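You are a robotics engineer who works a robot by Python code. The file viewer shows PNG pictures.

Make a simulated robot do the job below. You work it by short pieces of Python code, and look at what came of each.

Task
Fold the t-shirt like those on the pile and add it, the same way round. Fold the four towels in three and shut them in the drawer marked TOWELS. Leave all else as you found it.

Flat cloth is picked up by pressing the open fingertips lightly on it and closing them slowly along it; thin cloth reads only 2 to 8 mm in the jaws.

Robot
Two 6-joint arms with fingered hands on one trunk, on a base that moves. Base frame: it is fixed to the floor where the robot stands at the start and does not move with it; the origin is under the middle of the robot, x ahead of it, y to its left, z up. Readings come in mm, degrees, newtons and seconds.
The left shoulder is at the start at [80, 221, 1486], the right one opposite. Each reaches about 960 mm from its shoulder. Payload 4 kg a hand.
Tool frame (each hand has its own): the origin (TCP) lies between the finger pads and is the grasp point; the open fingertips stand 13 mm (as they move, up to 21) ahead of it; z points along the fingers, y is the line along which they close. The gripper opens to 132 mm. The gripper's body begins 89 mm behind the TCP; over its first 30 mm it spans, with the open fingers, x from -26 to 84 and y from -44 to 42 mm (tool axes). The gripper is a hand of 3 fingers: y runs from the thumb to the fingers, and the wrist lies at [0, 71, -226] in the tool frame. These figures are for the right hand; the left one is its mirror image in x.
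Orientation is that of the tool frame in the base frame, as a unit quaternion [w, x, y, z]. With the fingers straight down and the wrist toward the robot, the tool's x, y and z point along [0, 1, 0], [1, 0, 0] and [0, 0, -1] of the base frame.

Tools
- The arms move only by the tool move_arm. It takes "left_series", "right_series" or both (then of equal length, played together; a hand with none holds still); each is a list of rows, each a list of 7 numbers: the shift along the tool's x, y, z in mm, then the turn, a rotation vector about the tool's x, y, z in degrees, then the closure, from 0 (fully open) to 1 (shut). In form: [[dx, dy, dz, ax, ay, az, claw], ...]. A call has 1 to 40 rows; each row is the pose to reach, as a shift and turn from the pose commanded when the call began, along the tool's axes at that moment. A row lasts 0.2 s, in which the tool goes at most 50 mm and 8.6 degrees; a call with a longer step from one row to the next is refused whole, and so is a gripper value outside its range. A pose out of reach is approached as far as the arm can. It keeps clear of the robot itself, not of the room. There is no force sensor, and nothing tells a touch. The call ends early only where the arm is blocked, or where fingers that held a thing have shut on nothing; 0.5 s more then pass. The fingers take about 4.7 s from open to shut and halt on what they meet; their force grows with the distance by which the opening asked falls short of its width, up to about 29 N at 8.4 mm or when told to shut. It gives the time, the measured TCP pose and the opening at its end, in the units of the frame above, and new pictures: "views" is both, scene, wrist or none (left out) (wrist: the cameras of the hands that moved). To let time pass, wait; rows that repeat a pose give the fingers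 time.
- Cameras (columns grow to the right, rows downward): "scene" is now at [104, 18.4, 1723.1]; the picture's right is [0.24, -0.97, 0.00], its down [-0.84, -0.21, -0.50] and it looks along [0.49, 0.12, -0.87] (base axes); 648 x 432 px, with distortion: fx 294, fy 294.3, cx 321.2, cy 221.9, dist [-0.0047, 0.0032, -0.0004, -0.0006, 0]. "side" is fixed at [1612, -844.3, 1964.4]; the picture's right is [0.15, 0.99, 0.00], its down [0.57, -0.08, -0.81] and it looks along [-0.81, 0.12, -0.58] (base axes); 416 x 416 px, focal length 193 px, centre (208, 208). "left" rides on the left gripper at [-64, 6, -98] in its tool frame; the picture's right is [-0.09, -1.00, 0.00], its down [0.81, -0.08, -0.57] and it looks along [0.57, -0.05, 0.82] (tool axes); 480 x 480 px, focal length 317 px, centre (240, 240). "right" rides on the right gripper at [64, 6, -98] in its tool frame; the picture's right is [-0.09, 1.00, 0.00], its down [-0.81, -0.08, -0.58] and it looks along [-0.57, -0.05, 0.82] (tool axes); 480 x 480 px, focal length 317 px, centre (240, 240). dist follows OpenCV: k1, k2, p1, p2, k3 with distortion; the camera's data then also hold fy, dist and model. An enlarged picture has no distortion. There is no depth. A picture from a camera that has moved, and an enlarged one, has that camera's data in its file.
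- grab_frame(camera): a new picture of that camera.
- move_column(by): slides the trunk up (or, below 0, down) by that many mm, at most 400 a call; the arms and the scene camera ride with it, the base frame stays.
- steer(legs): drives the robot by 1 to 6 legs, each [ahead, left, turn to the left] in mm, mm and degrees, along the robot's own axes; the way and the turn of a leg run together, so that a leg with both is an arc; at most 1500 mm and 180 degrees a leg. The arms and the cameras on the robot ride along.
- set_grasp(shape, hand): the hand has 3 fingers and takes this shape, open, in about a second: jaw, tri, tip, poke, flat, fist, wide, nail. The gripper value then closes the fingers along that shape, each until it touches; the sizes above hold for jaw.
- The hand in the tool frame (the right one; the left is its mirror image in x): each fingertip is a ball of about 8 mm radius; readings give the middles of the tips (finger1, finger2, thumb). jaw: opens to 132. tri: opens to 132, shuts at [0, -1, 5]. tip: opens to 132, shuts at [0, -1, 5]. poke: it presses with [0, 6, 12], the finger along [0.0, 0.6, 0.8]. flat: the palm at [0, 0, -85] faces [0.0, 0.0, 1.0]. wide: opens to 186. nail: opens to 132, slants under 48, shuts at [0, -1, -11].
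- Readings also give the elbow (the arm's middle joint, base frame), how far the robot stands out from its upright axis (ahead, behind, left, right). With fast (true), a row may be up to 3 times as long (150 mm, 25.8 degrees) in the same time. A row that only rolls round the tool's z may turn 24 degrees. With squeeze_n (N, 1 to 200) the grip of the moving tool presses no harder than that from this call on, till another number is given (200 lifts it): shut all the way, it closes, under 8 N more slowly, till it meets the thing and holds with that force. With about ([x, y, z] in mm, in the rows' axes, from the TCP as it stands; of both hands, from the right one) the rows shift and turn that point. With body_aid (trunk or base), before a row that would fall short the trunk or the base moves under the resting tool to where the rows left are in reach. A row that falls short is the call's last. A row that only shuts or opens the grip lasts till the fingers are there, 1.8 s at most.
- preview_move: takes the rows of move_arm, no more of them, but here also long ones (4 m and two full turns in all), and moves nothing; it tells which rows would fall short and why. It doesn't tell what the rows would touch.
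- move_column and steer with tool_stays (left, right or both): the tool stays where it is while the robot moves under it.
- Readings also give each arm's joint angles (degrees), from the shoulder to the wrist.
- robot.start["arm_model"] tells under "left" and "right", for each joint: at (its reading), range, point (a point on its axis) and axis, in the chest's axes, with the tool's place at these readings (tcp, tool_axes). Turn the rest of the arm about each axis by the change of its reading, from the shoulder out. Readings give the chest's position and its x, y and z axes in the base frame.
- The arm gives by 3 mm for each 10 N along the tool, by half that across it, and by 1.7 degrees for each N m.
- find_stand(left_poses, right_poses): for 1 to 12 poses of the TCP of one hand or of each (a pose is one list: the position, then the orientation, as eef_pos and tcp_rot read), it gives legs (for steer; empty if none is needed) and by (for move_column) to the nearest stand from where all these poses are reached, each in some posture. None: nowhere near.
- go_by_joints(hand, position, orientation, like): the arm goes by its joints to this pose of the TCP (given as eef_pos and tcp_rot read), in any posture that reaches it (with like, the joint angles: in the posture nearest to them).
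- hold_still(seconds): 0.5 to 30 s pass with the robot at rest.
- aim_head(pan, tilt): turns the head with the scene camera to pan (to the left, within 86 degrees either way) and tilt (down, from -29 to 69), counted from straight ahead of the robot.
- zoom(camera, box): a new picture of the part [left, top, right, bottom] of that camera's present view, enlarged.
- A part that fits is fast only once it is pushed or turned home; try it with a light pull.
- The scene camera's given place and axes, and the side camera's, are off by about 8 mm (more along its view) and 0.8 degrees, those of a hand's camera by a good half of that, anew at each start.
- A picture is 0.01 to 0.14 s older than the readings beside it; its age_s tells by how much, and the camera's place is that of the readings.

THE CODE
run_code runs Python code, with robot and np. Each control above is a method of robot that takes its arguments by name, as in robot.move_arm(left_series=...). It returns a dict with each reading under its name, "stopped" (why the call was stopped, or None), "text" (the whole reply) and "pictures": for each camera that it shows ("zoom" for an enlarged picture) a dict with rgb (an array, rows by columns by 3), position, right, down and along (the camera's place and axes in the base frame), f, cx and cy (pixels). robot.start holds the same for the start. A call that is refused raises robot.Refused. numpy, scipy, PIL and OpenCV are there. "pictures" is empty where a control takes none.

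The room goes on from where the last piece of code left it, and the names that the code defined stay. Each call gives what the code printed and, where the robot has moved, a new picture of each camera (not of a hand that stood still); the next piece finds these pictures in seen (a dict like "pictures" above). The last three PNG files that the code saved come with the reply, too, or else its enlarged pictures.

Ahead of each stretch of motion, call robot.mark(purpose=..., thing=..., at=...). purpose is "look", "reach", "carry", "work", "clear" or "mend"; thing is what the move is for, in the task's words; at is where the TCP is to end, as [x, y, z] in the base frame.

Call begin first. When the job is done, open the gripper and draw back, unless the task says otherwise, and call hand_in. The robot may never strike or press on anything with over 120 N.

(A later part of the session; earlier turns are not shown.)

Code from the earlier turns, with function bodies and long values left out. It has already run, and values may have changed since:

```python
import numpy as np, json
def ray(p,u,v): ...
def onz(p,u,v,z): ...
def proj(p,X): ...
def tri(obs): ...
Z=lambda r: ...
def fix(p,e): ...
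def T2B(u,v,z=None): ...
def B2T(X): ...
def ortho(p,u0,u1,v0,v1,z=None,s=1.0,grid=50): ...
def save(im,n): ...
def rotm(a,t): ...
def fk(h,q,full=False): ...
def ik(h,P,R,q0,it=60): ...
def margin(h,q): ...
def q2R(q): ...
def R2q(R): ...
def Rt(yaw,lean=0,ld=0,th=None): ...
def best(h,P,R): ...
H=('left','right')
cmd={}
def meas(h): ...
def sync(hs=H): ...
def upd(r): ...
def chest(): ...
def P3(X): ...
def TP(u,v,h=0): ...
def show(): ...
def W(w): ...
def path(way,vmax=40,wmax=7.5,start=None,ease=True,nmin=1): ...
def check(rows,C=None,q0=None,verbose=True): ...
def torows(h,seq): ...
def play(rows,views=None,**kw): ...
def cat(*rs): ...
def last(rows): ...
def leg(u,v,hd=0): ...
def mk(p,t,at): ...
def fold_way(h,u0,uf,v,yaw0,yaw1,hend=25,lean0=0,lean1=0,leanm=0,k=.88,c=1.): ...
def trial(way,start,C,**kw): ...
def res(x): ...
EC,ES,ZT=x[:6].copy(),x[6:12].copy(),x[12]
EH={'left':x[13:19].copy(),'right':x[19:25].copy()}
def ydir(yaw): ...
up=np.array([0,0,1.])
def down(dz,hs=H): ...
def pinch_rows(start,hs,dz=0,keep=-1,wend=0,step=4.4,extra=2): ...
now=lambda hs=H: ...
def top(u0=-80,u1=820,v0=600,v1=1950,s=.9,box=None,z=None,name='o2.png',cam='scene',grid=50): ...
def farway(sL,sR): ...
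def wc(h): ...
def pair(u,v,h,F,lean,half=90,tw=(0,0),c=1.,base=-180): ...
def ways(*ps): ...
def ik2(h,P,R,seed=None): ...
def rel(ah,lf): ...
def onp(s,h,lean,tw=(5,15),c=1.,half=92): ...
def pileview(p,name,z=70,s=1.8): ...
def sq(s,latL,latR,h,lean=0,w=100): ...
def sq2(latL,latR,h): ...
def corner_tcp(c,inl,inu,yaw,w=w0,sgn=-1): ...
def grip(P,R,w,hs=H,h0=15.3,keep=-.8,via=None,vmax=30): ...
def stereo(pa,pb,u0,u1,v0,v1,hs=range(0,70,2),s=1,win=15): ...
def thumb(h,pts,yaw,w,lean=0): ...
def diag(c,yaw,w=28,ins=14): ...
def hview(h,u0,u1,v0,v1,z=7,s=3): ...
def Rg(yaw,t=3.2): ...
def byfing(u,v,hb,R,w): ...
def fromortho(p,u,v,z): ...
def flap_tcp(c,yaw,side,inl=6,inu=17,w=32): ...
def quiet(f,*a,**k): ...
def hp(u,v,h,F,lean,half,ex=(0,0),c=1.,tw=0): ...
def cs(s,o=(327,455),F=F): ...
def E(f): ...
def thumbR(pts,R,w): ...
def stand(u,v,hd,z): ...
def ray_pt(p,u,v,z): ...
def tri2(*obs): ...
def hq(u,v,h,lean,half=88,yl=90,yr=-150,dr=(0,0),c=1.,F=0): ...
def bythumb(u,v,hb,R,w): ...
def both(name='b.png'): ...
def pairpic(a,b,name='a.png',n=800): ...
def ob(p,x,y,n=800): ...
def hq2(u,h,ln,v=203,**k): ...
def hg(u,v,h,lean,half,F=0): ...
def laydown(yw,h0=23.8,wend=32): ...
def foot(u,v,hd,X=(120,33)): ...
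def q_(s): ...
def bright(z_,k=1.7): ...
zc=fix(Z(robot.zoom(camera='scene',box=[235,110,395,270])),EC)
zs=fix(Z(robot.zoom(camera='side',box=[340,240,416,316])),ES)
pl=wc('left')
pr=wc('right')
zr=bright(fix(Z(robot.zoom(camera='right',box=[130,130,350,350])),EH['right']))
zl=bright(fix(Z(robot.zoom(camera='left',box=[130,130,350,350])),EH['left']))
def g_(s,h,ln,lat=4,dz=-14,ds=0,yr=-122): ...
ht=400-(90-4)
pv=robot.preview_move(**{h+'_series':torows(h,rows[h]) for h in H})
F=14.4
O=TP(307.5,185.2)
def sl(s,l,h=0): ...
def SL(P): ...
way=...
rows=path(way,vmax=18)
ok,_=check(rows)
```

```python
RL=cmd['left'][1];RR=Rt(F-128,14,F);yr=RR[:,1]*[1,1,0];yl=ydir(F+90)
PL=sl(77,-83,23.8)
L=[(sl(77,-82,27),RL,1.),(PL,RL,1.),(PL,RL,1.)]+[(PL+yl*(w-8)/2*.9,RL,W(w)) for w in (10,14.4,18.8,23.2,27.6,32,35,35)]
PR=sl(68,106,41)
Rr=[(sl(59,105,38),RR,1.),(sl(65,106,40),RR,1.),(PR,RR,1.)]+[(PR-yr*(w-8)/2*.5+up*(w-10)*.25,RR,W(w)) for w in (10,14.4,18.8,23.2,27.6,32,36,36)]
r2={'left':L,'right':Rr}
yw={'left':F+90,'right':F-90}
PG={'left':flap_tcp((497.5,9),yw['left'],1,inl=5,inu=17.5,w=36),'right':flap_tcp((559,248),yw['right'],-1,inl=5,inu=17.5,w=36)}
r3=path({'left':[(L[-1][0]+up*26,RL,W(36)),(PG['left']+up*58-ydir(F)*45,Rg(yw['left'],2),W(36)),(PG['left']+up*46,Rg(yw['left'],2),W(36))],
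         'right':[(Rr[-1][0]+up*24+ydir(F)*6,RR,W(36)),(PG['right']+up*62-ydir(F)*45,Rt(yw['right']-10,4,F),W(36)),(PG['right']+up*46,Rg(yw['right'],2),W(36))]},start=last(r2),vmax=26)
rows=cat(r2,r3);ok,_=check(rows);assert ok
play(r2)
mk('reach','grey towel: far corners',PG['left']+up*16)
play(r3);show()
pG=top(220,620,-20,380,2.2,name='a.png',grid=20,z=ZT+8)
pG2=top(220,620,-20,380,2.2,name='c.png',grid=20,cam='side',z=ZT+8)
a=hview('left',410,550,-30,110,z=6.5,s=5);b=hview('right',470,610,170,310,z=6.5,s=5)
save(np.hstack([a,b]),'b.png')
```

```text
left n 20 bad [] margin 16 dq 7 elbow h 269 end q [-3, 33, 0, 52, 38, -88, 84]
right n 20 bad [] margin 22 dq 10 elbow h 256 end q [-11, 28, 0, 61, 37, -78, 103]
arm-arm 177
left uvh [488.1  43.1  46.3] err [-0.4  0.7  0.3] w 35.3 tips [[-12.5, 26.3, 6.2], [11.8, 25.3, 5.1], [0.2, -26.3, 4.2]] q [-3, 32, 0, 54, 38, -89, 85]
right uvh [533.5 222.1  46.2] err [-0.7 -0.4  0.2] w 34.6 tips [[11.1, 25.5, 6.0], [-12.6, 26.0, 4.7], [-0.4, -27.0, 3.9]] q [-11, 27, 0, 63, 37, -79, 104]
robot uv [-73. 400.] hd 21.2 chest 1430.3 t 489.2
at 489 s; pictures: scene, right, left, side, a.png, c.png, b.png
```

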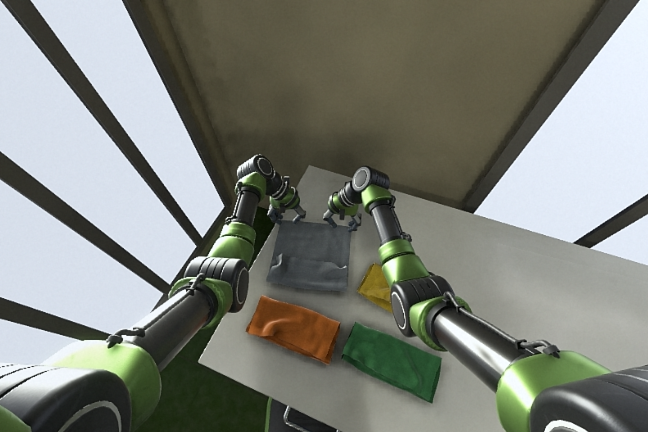

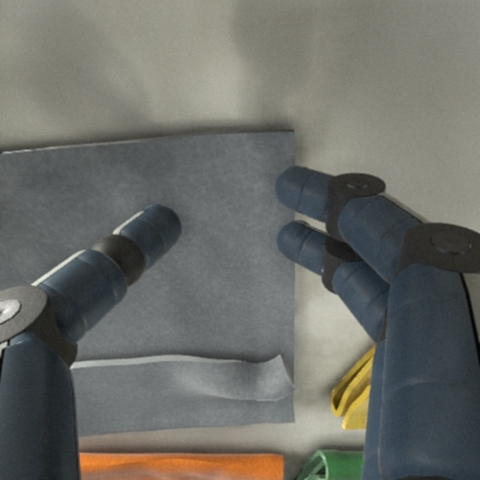

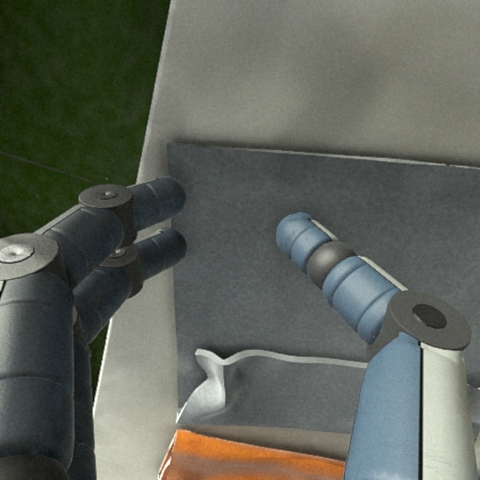

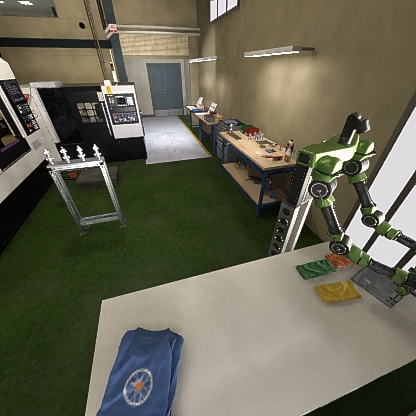

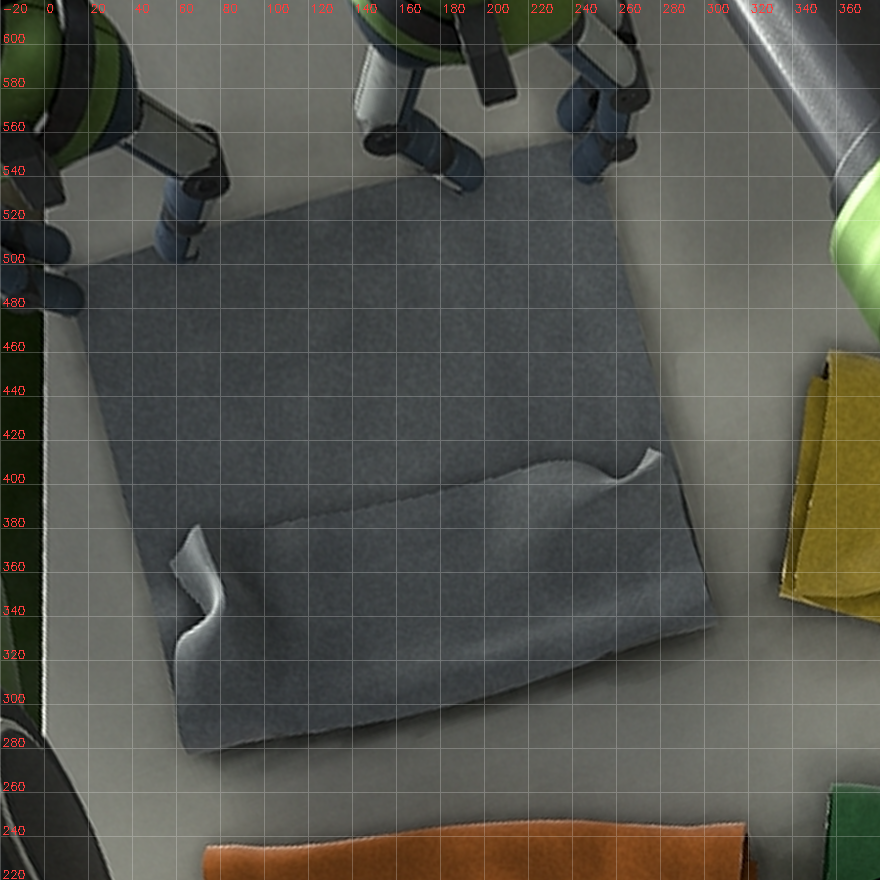

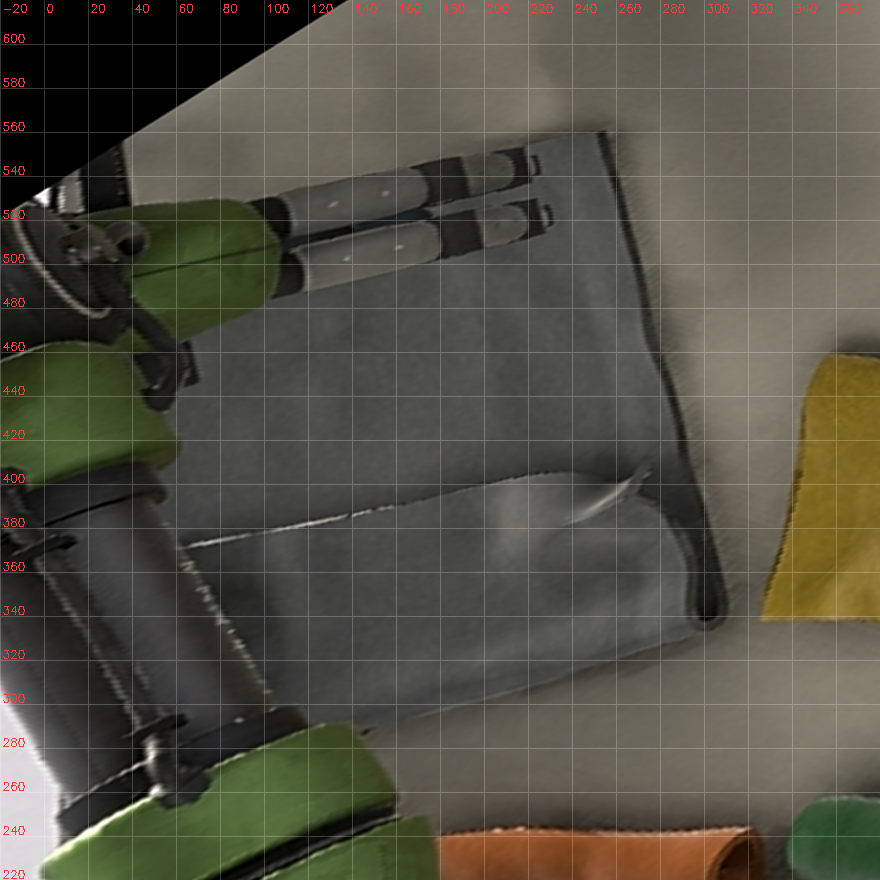

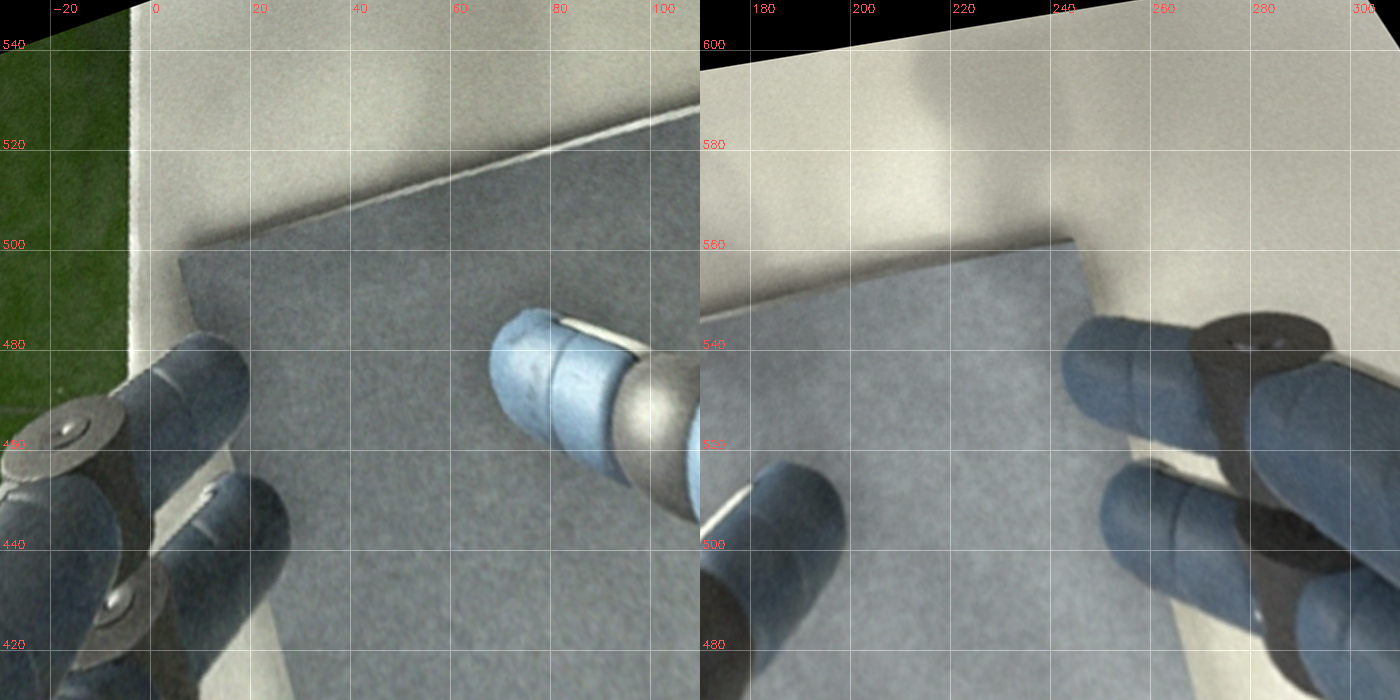

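```python
yw={'left':105.5,'right':-76}
PG={'left':flap_tcp((498.5,6),yw['left'],1,inl=5.5,inu=17.5,w=36),'right':flap_tcp((561,244.7),yw['right'],-1,inl=5.5,inu=17.5,w=36)}
RG={h:Rg(yw[h],2.3) for h in H}
r1=path({h:[(PG[h]+up*28,RG[h],W(36)),(PG[h]+up*15.5,RG[h],W(36))] for h in H},vmax=16)
rows=cat(r1,pinch_rows(last(r1),H,keep=-.88,dz=-.8,step=4.0));ok,_=check(rows);assert ok
play(rows);show();both()
for h in H:print(h,SL(cmd[h][0]))
pG=top(220,620,-20,380,2.2,name='a.png',grid=20,z=ZT+8)
```

```text
left n 15 bad [] margin 27 dq 3 elbow h 341 end q [-4, 35, 0, 43, 38, -82, 82]
right n 15 bad [] margin 37 dq 3 elbow h 319 end q [-13, 31, 0, 51, 37, -72, 101]
arm-arm 146
left uvh [494.3  53.7  16.6] err [0.2 1.4 1.9] w 11.2 tips [[-11.8, 7.8, 2.1], [12.3, 7.2, 3.1], [-0.5, -5.8, -0.1]] q [-4, 35, 0, 45, 38, -82, 82]
right uvh [532.2 204.1  16.8] err [-0.7  0.   2.1] w 13.3 tips [[12.0, 9.4, 2.9], [-12.2, 8.0, 1.9], [-0.1, -7.9, -0.5]] q [-13, 30, 0, 53, 37, -72, 102]
robot uv [-73. 400.] hd 21.2 chest 1430.3 t 492.7
left [213.  -79.7  14.7]
right [213.6  74.5  14.7]
at 493 s; pictures: scene, right, left, side, b.png, a.png
```

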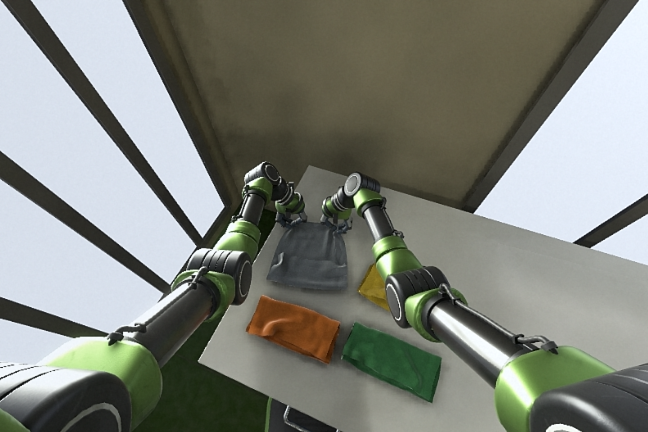

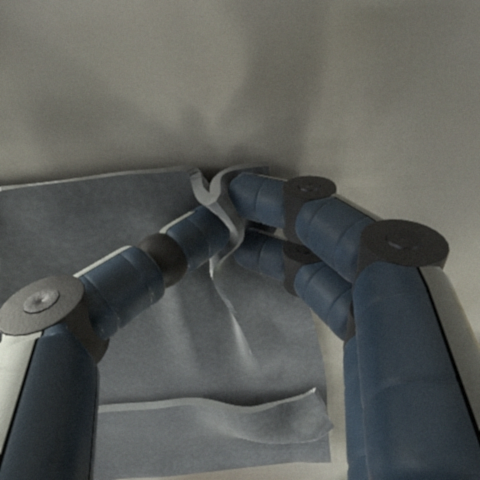

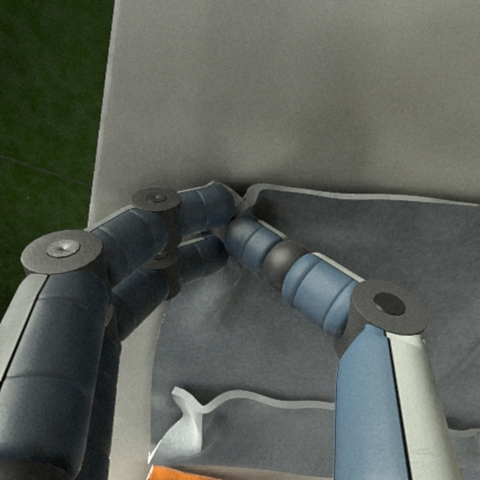

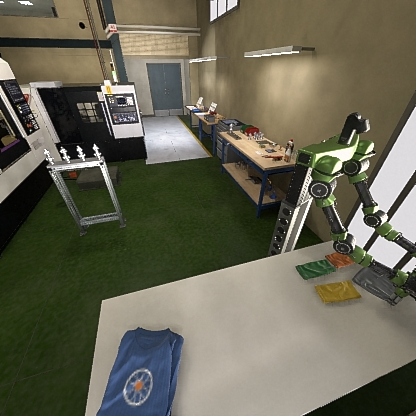

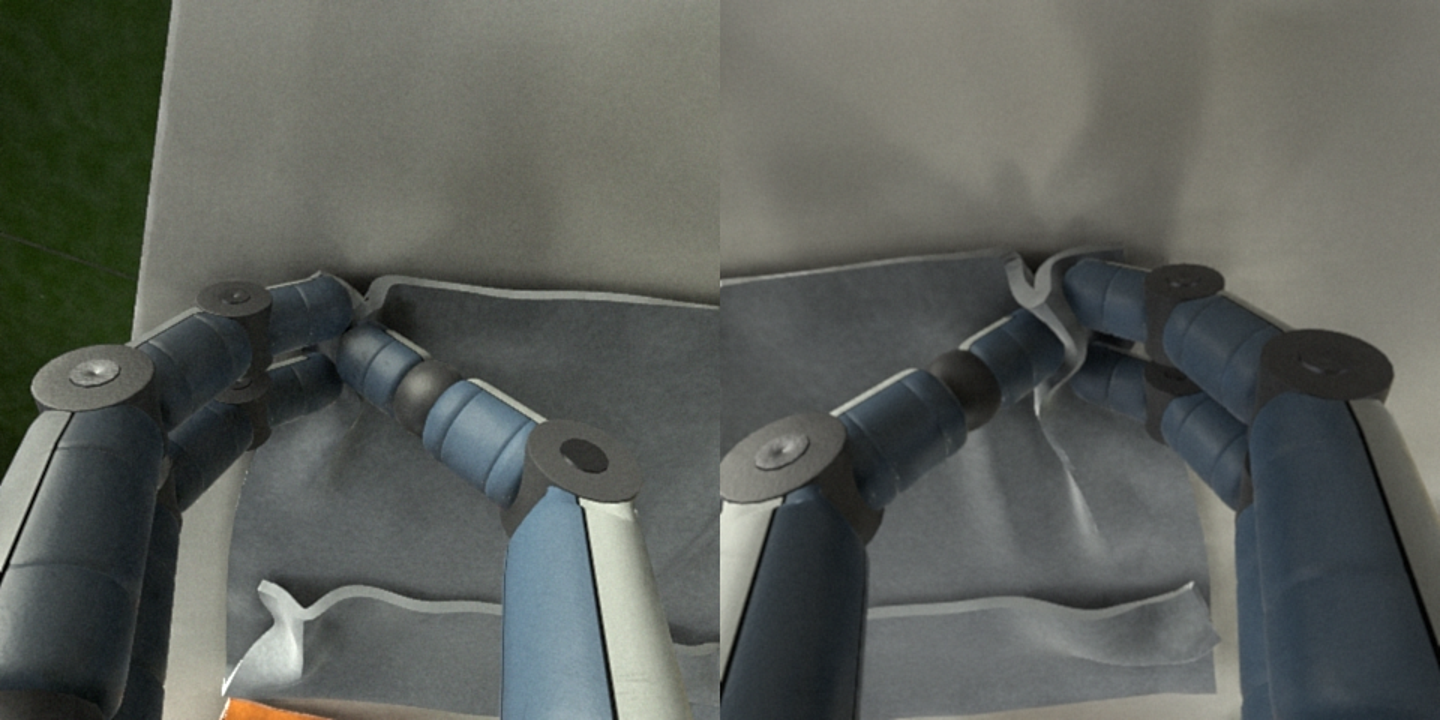

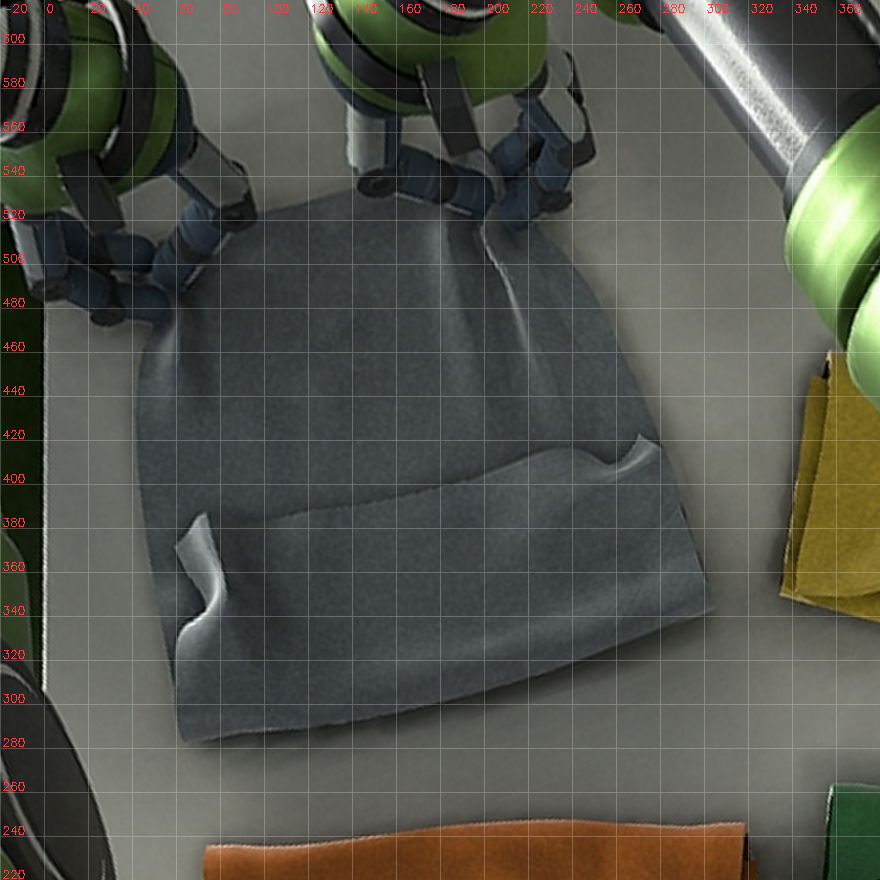

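```python
def hs_(s,h,ln,half,ex=(0,0),c=1.,l=-2):
    P=P3(sl(s,l));return hp(P[0],P[1],h,F,ln,half,ex,c)
e=np.array([2,16.])
way=ways(hs_(202,55,10,77,e*.2),hs_(153,92,35,77,e*.6),hs_(94,91,60,77,e*.9),hs_(60,68,74,77,e),hs_(49,56,77,77,e))
rows=path(way,vmax=25,wmax=6);ok,_=check(rows);assert ok
pv=robot.preview_move(**{h+'_series':torows(h,rows[h]) for h in H});assert 'every row' in pv['text'],pv['text']
for h in H:
    P,R,_=rows[h][-1];print(h,[P3(P+R@np.array(x)).round(0) for x in ([0,0,-130.],[0,25,-170.],[0,71,-226.])])
mk('work','grey towel: fold the far third over',rows['left'][-1][0])
play(rows);show()
pG=top(120,520,-20,380,2.2,name='a.png',grid=20,z=ZT+10)
pG2=top(120,520,-20,380,2.2,name='c.png',grid=20,cam='side',z=ZT+10);both()
```

```text
left n 16 bad [] margin 29 dq 16 elbow h 256 end q [1, -23, 0, 90, 98, -46, -13]
right n 16 bad [] margin 41 dq 25 elbow h 256 end q [-28, -21, 0, 89, 116, -24, -23]
arm-arm 147
left [array([214., 132.,  85.]), array([169., 119.,  94.]), array([104.,  91., 107.])]
right [array([264., 310.,  85.]), array([243., 351.,  94.]), array([220., 418., 107.])]
left uvh [334.5  95.3  56.2] err [-1.   1.1  0.2] w 1.1 tips [[-11.7, 0.8, 1.5], [12.5, 5.2, 4.2], [0.9, 0.3, -0.8]] q [1, -23, 0, 90, 98, -46, -13]
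right uvh [372.6 246.1  56.5] err [-1.  -0.5  0.5] w 11.5 tips [[11.6, 7.7, 2.5], [-11.6, 6.7, 1.4], [-0.5, -6.9, -0.1]] q [-28, -21, 0, 89, 115, -24, -23]
robot uv [-73. 400.] hd 21.2 chest 1430.3 t 496.7
at 497 s; pictures: scene, right, left, side, a.png, c.png, b.png
```

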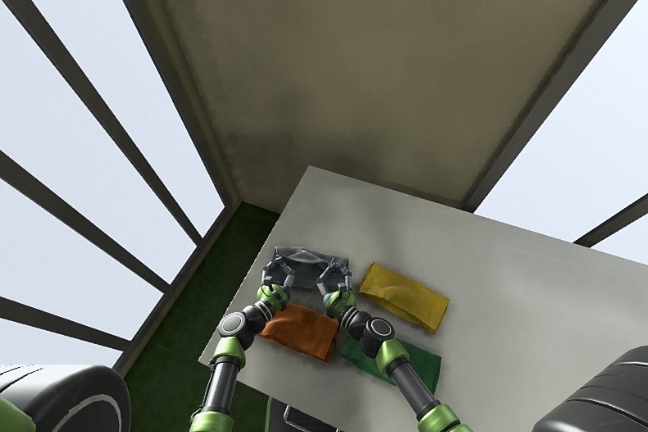

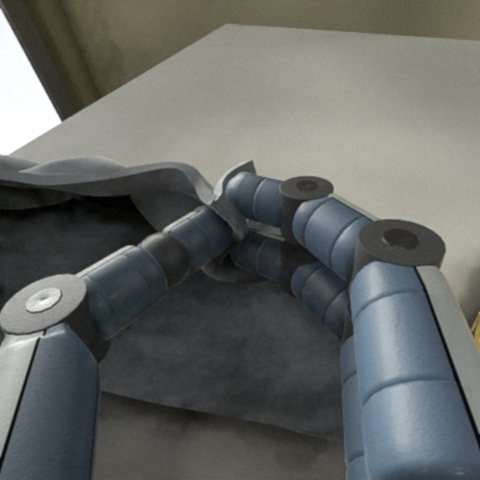

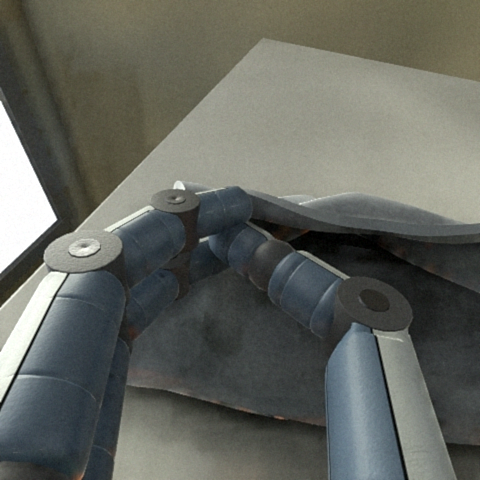

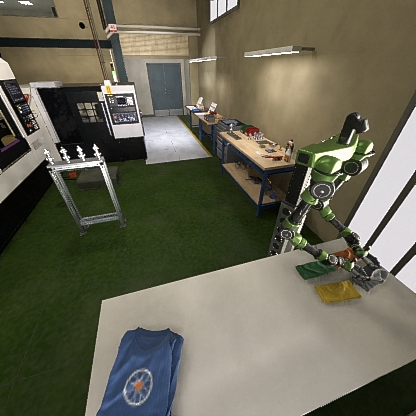

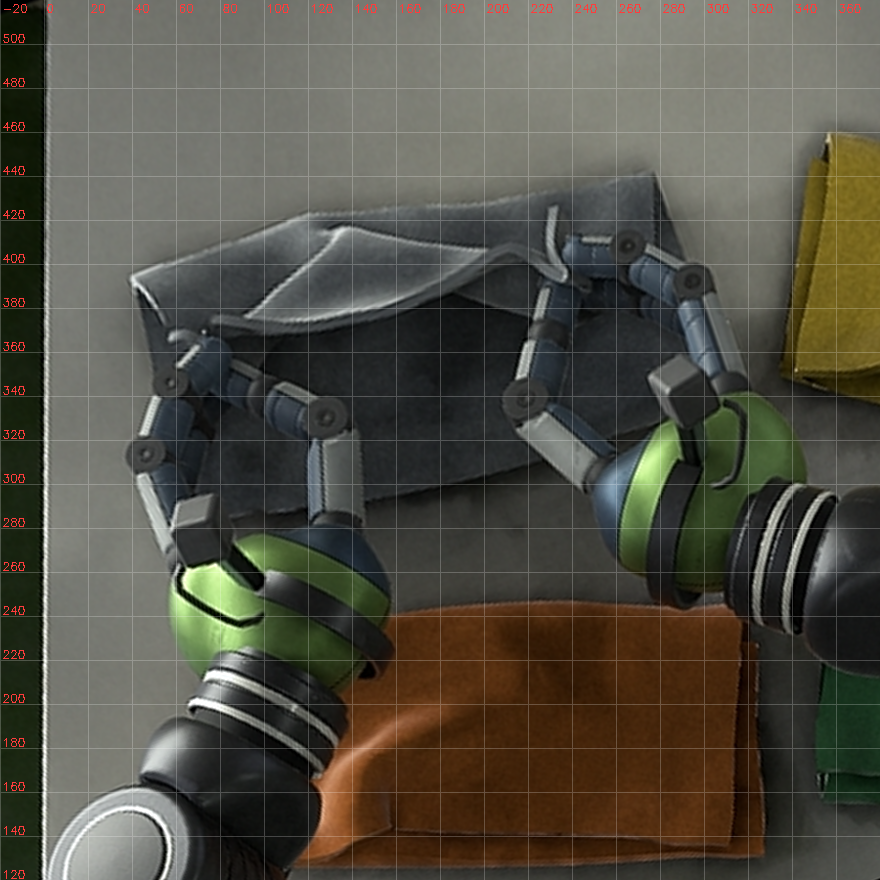

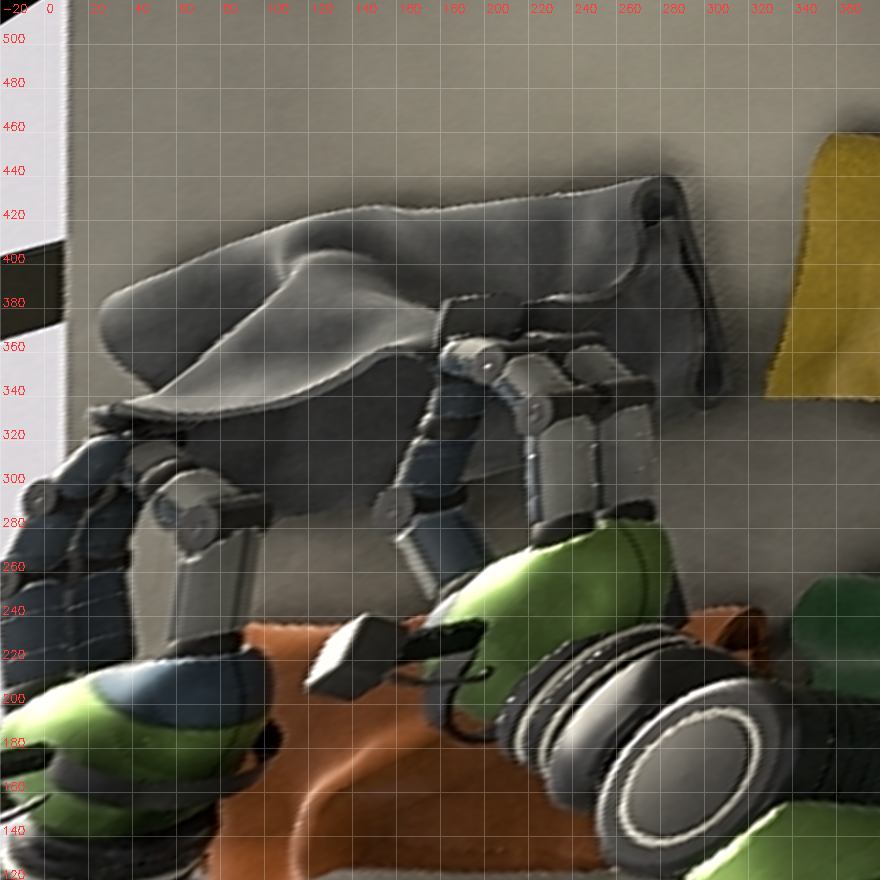

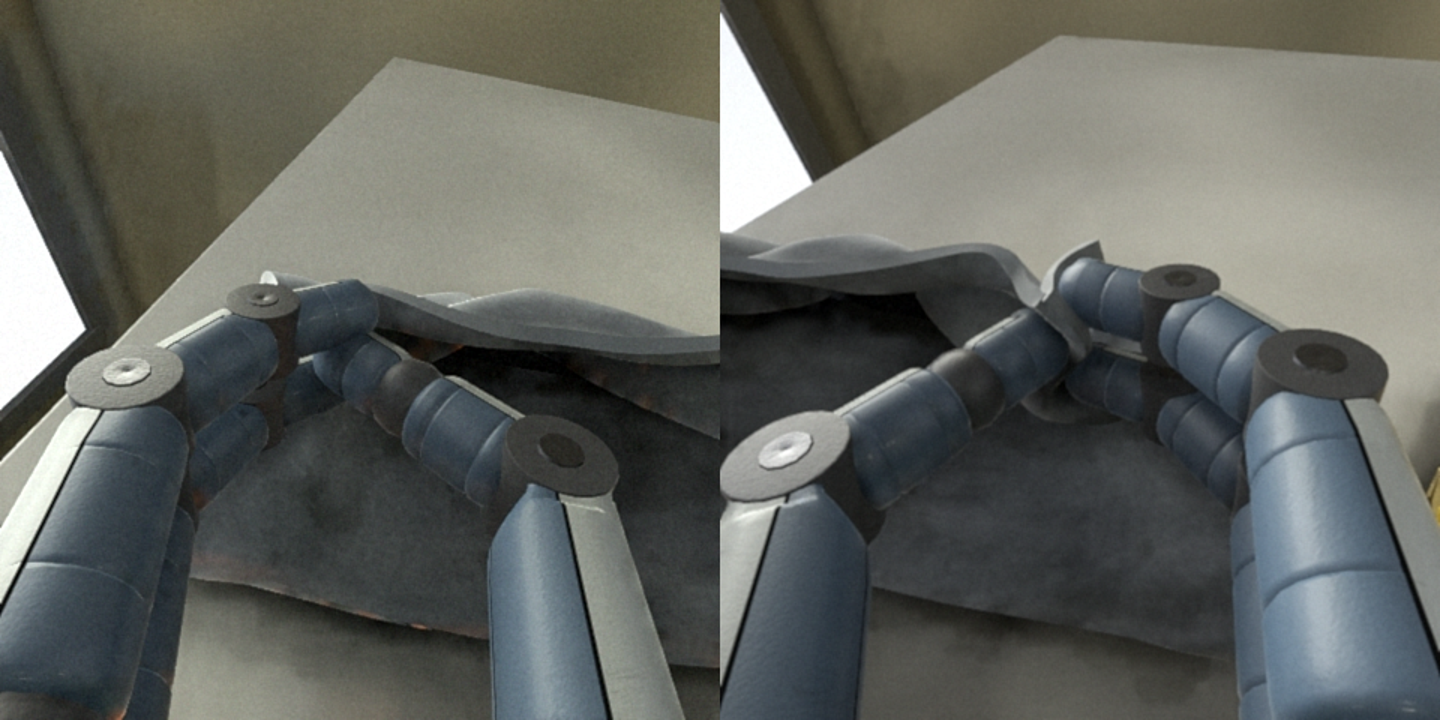

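```python
mk('clear','grey towel',sl(10,-115,112))
N=now();N['right']=(N['right'][0]+ydir(F)*4+ydir(F-90)*3,N['right'][1],1.)
way={h:[(N[h][0]+N[h][1][:,1]*5-ydir(F)*3-up*3,N[h][1],W(22)),(N[h][0]+N[h][1][:,1]*12-ydir(F)*12-up*2,N[h][1],W(44)),(N[h][0]+N[h][1][:,1]*16-ydir(F)*36+up*20,N[h][1],W(46))] for h in H}
b=hs_(5,120,58,115,(2,12),W(46))
for h in H: way[h].append(b[h])
rows=path(way,vmax=25);ok,_=check(rows);assert ok
play(rows);show()
pG=top(120,520,-20,380,2.2,name='a.png',grid=20,z=ZT+14)
pG2=top(120,520,-20,380,2.2,name='c.png',grid=20,cam='side',z=ZT+14);both()
```

```text
left n 14 bad [] margin 29 dq 17 elbow h 272 end q [13, -30, 0, 118, 64, -64, 32]
right n 14 bad [] margin 28 dq 36 elbow h 268 end q [-27, -31, 0, 119, 44, -31, 63]
arm-arm 155
left uvh [282.1  72.7 116.9] err [-0.8 -2.2 -3.1] w 45.4 tips [[-11.2, 30.6, 5.2], [12.0, 30.4, 4.3], [0.0, -31.2, 3.8]] q [13, -31, 0, 117, 67, -63, 28]
right uvh [339.9 292.5 120.3] err [-0.7  0.8  0.3] w 44.3 tips [[12.4, 30.1, 4.7], [-12.0, 30.2, 5.0], [0.0, -31.1, 3.2]] q [-28, -32, 0, 119, 44, -30, 63]
robot uv [-73. 400.] hd 21.2 chest 1430.3 t 500.9
at 501 s; pictures: scene, right, left, side, a.png, c.png, b.png
```

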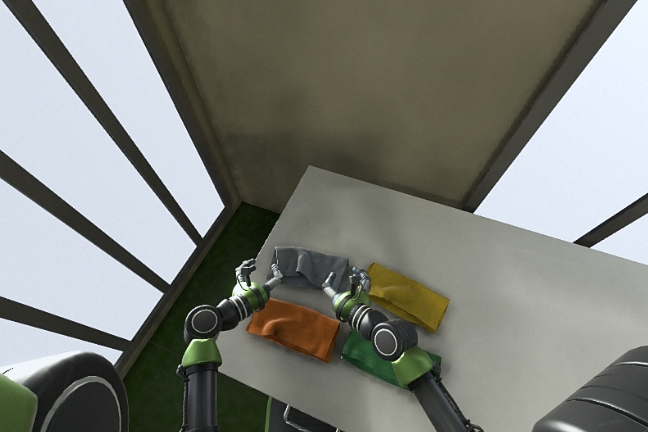

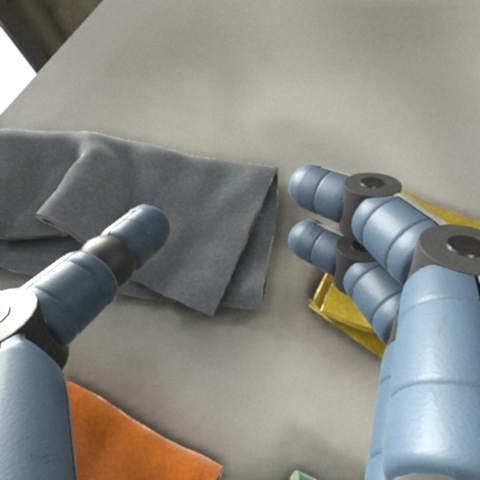

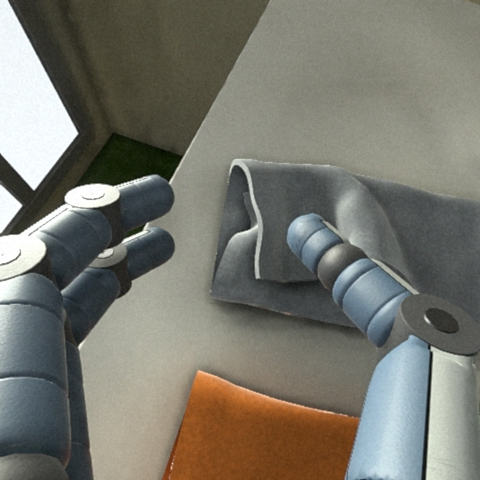

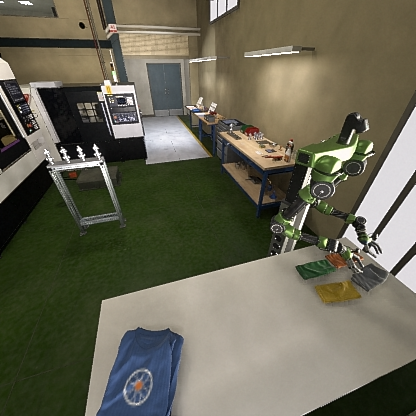

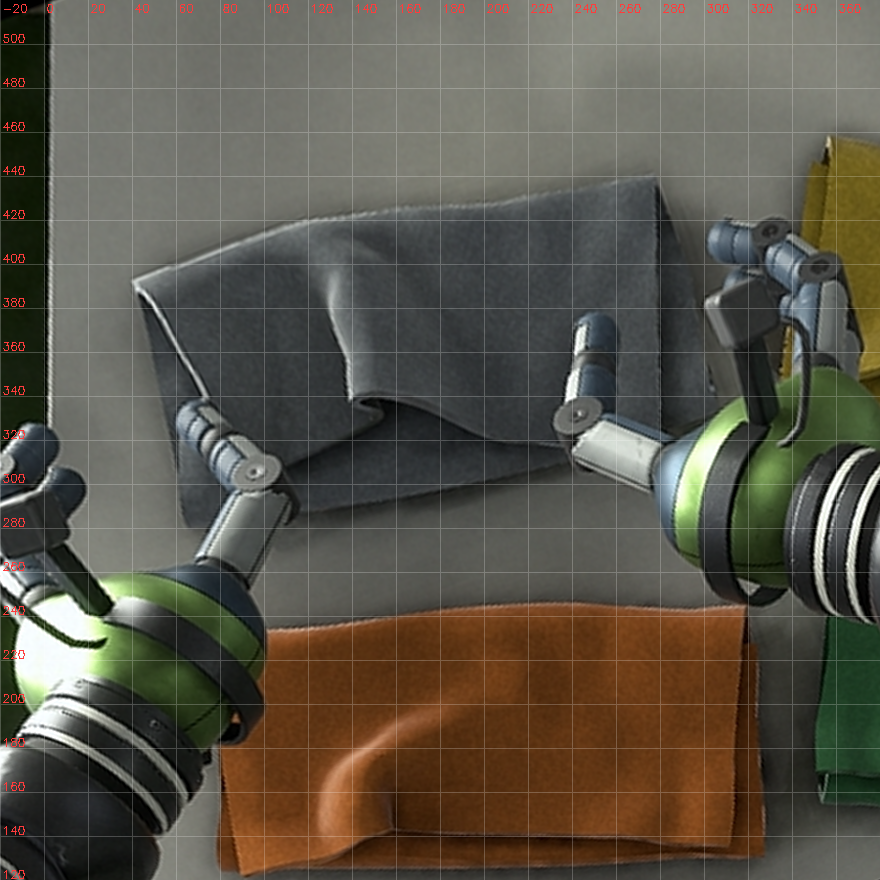

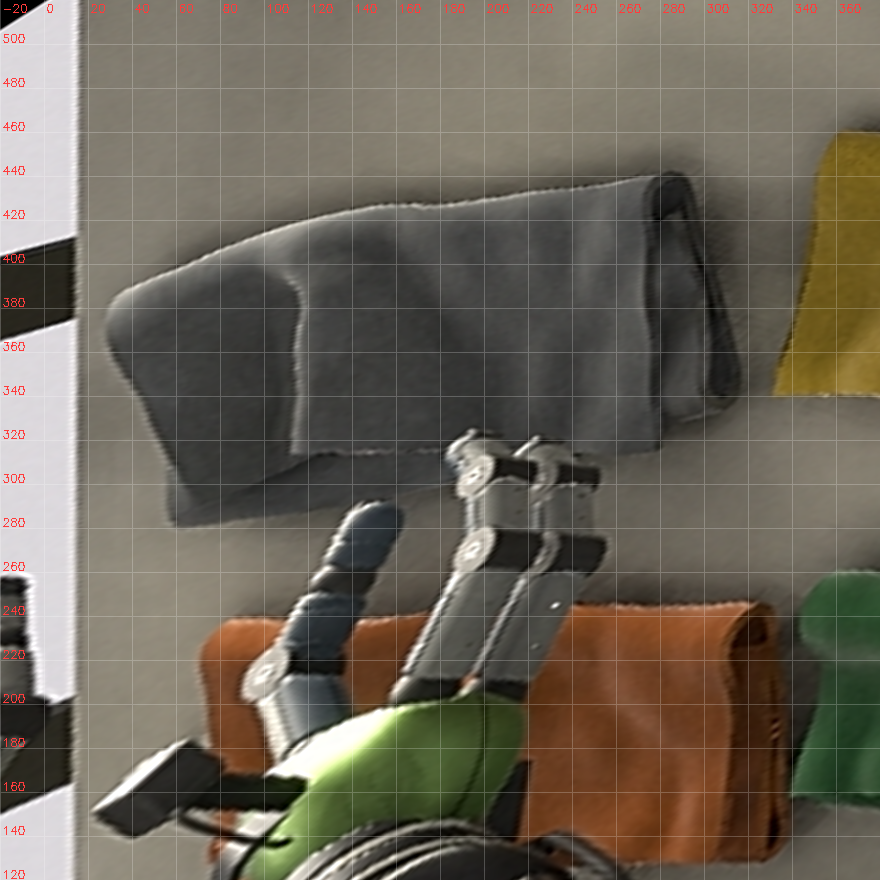

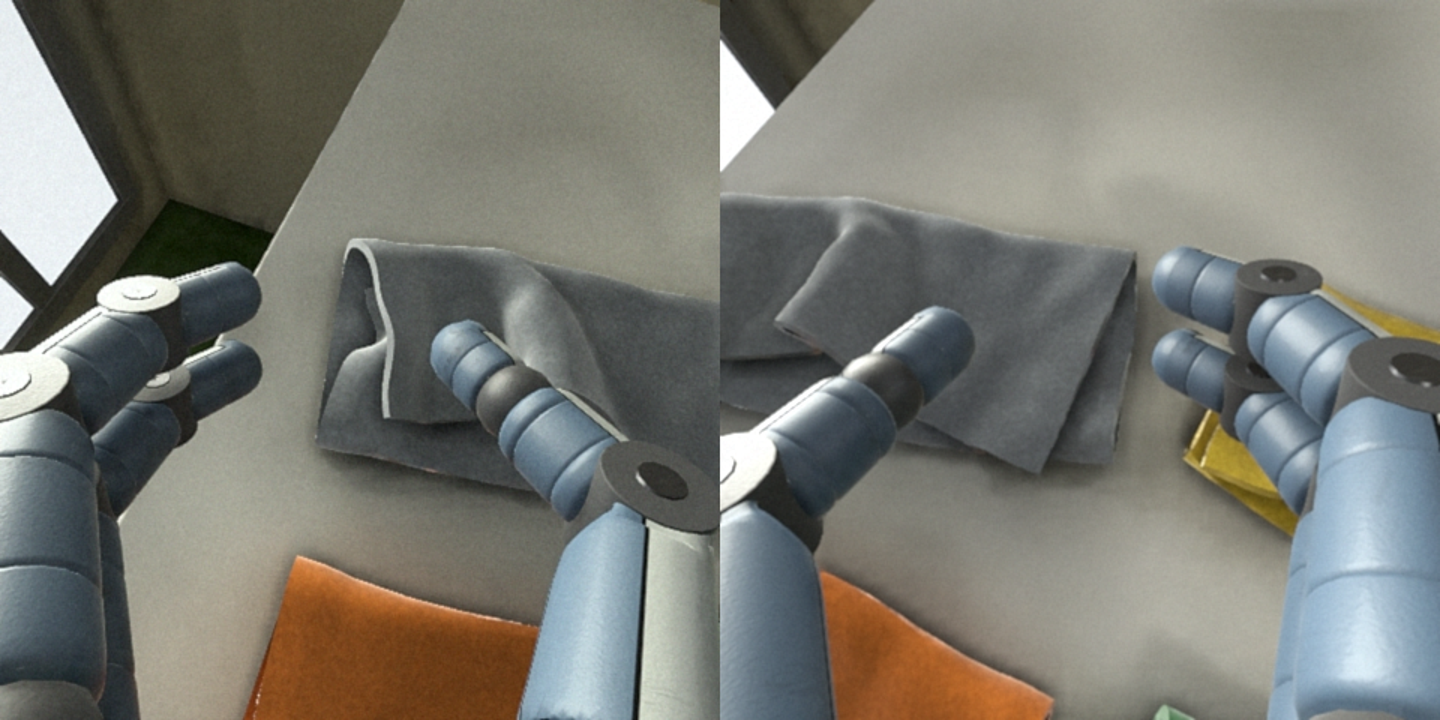

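```python
mk('work','grey towel: smooth the top flap',TP(298,42,25))
RL=Rt(F+90,14,F);RR=Rt(F-90,14,F)
r1=path({'left':thumbR([(311,97,64),(312,97,24.5)],RL,46),'right':thumbR([(340,266,64),(341,266,24.5)],RR,46)},vmax=25)
r2=path({'left':thumbR([(305,73,24.5)],RL,46),'right':thumbR([(351,290,24.5)],RR,46)},start=last(r1),vmax=7,ease=False)
r3=path({'left':thumbR([(305,72,45),(300,66,100)],RL,46),'right':thumbR([(351,291,45),(348,297,100)],RR,46)},start=last(r2),vmax=25)
rows=cat(r1,r2,r3);ok,_=check(rows);assert ok
play(rows);show()
pG=top(120,520,-20,380,2.2,name='a.png',grid=20,z=ZT+14)
pG2=top(120,520,-20,380,2.2,name='c.png',grid=20,cam='side',z=ZT+14);both()
```

```text
left n 20 bad [] margin 11 dq 9 elbow h 257 end q [11, -4, 0, 112, 43, -104, 80]
right n 20 bad [] margin 25 dq 9 elbow h 259 end q [-14, -13, 0, 120, 33, -81, 107]
arm-arm 230
left uvh [290.6  36.4 100.8] err [-0.4 -1.3 -3.1] w 45.4 tips [[-11.2, 30.6, 5.2], [12.0, 30.4, 4.3], [1.4, -32.2, 3.3]] q [11, -6, 0, 113, 44, -102, 78]
right uvh [354.4 327.6 103.9] err [-0.7  0.5  0. ] w 44.6 tips [[12.4, 30.1, 4.7], [-12.0, 30.2, 5.0], [-0.2, -31.6, 3.5]] q [-14, -14, 0, 121, 33, -80, 107]
robot uv [-73. 400.] hd 21.2 chest 1430.3 t 505.6
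at 506 s; pictures: scene, right, left, side, a.png, c.png, b.png
```

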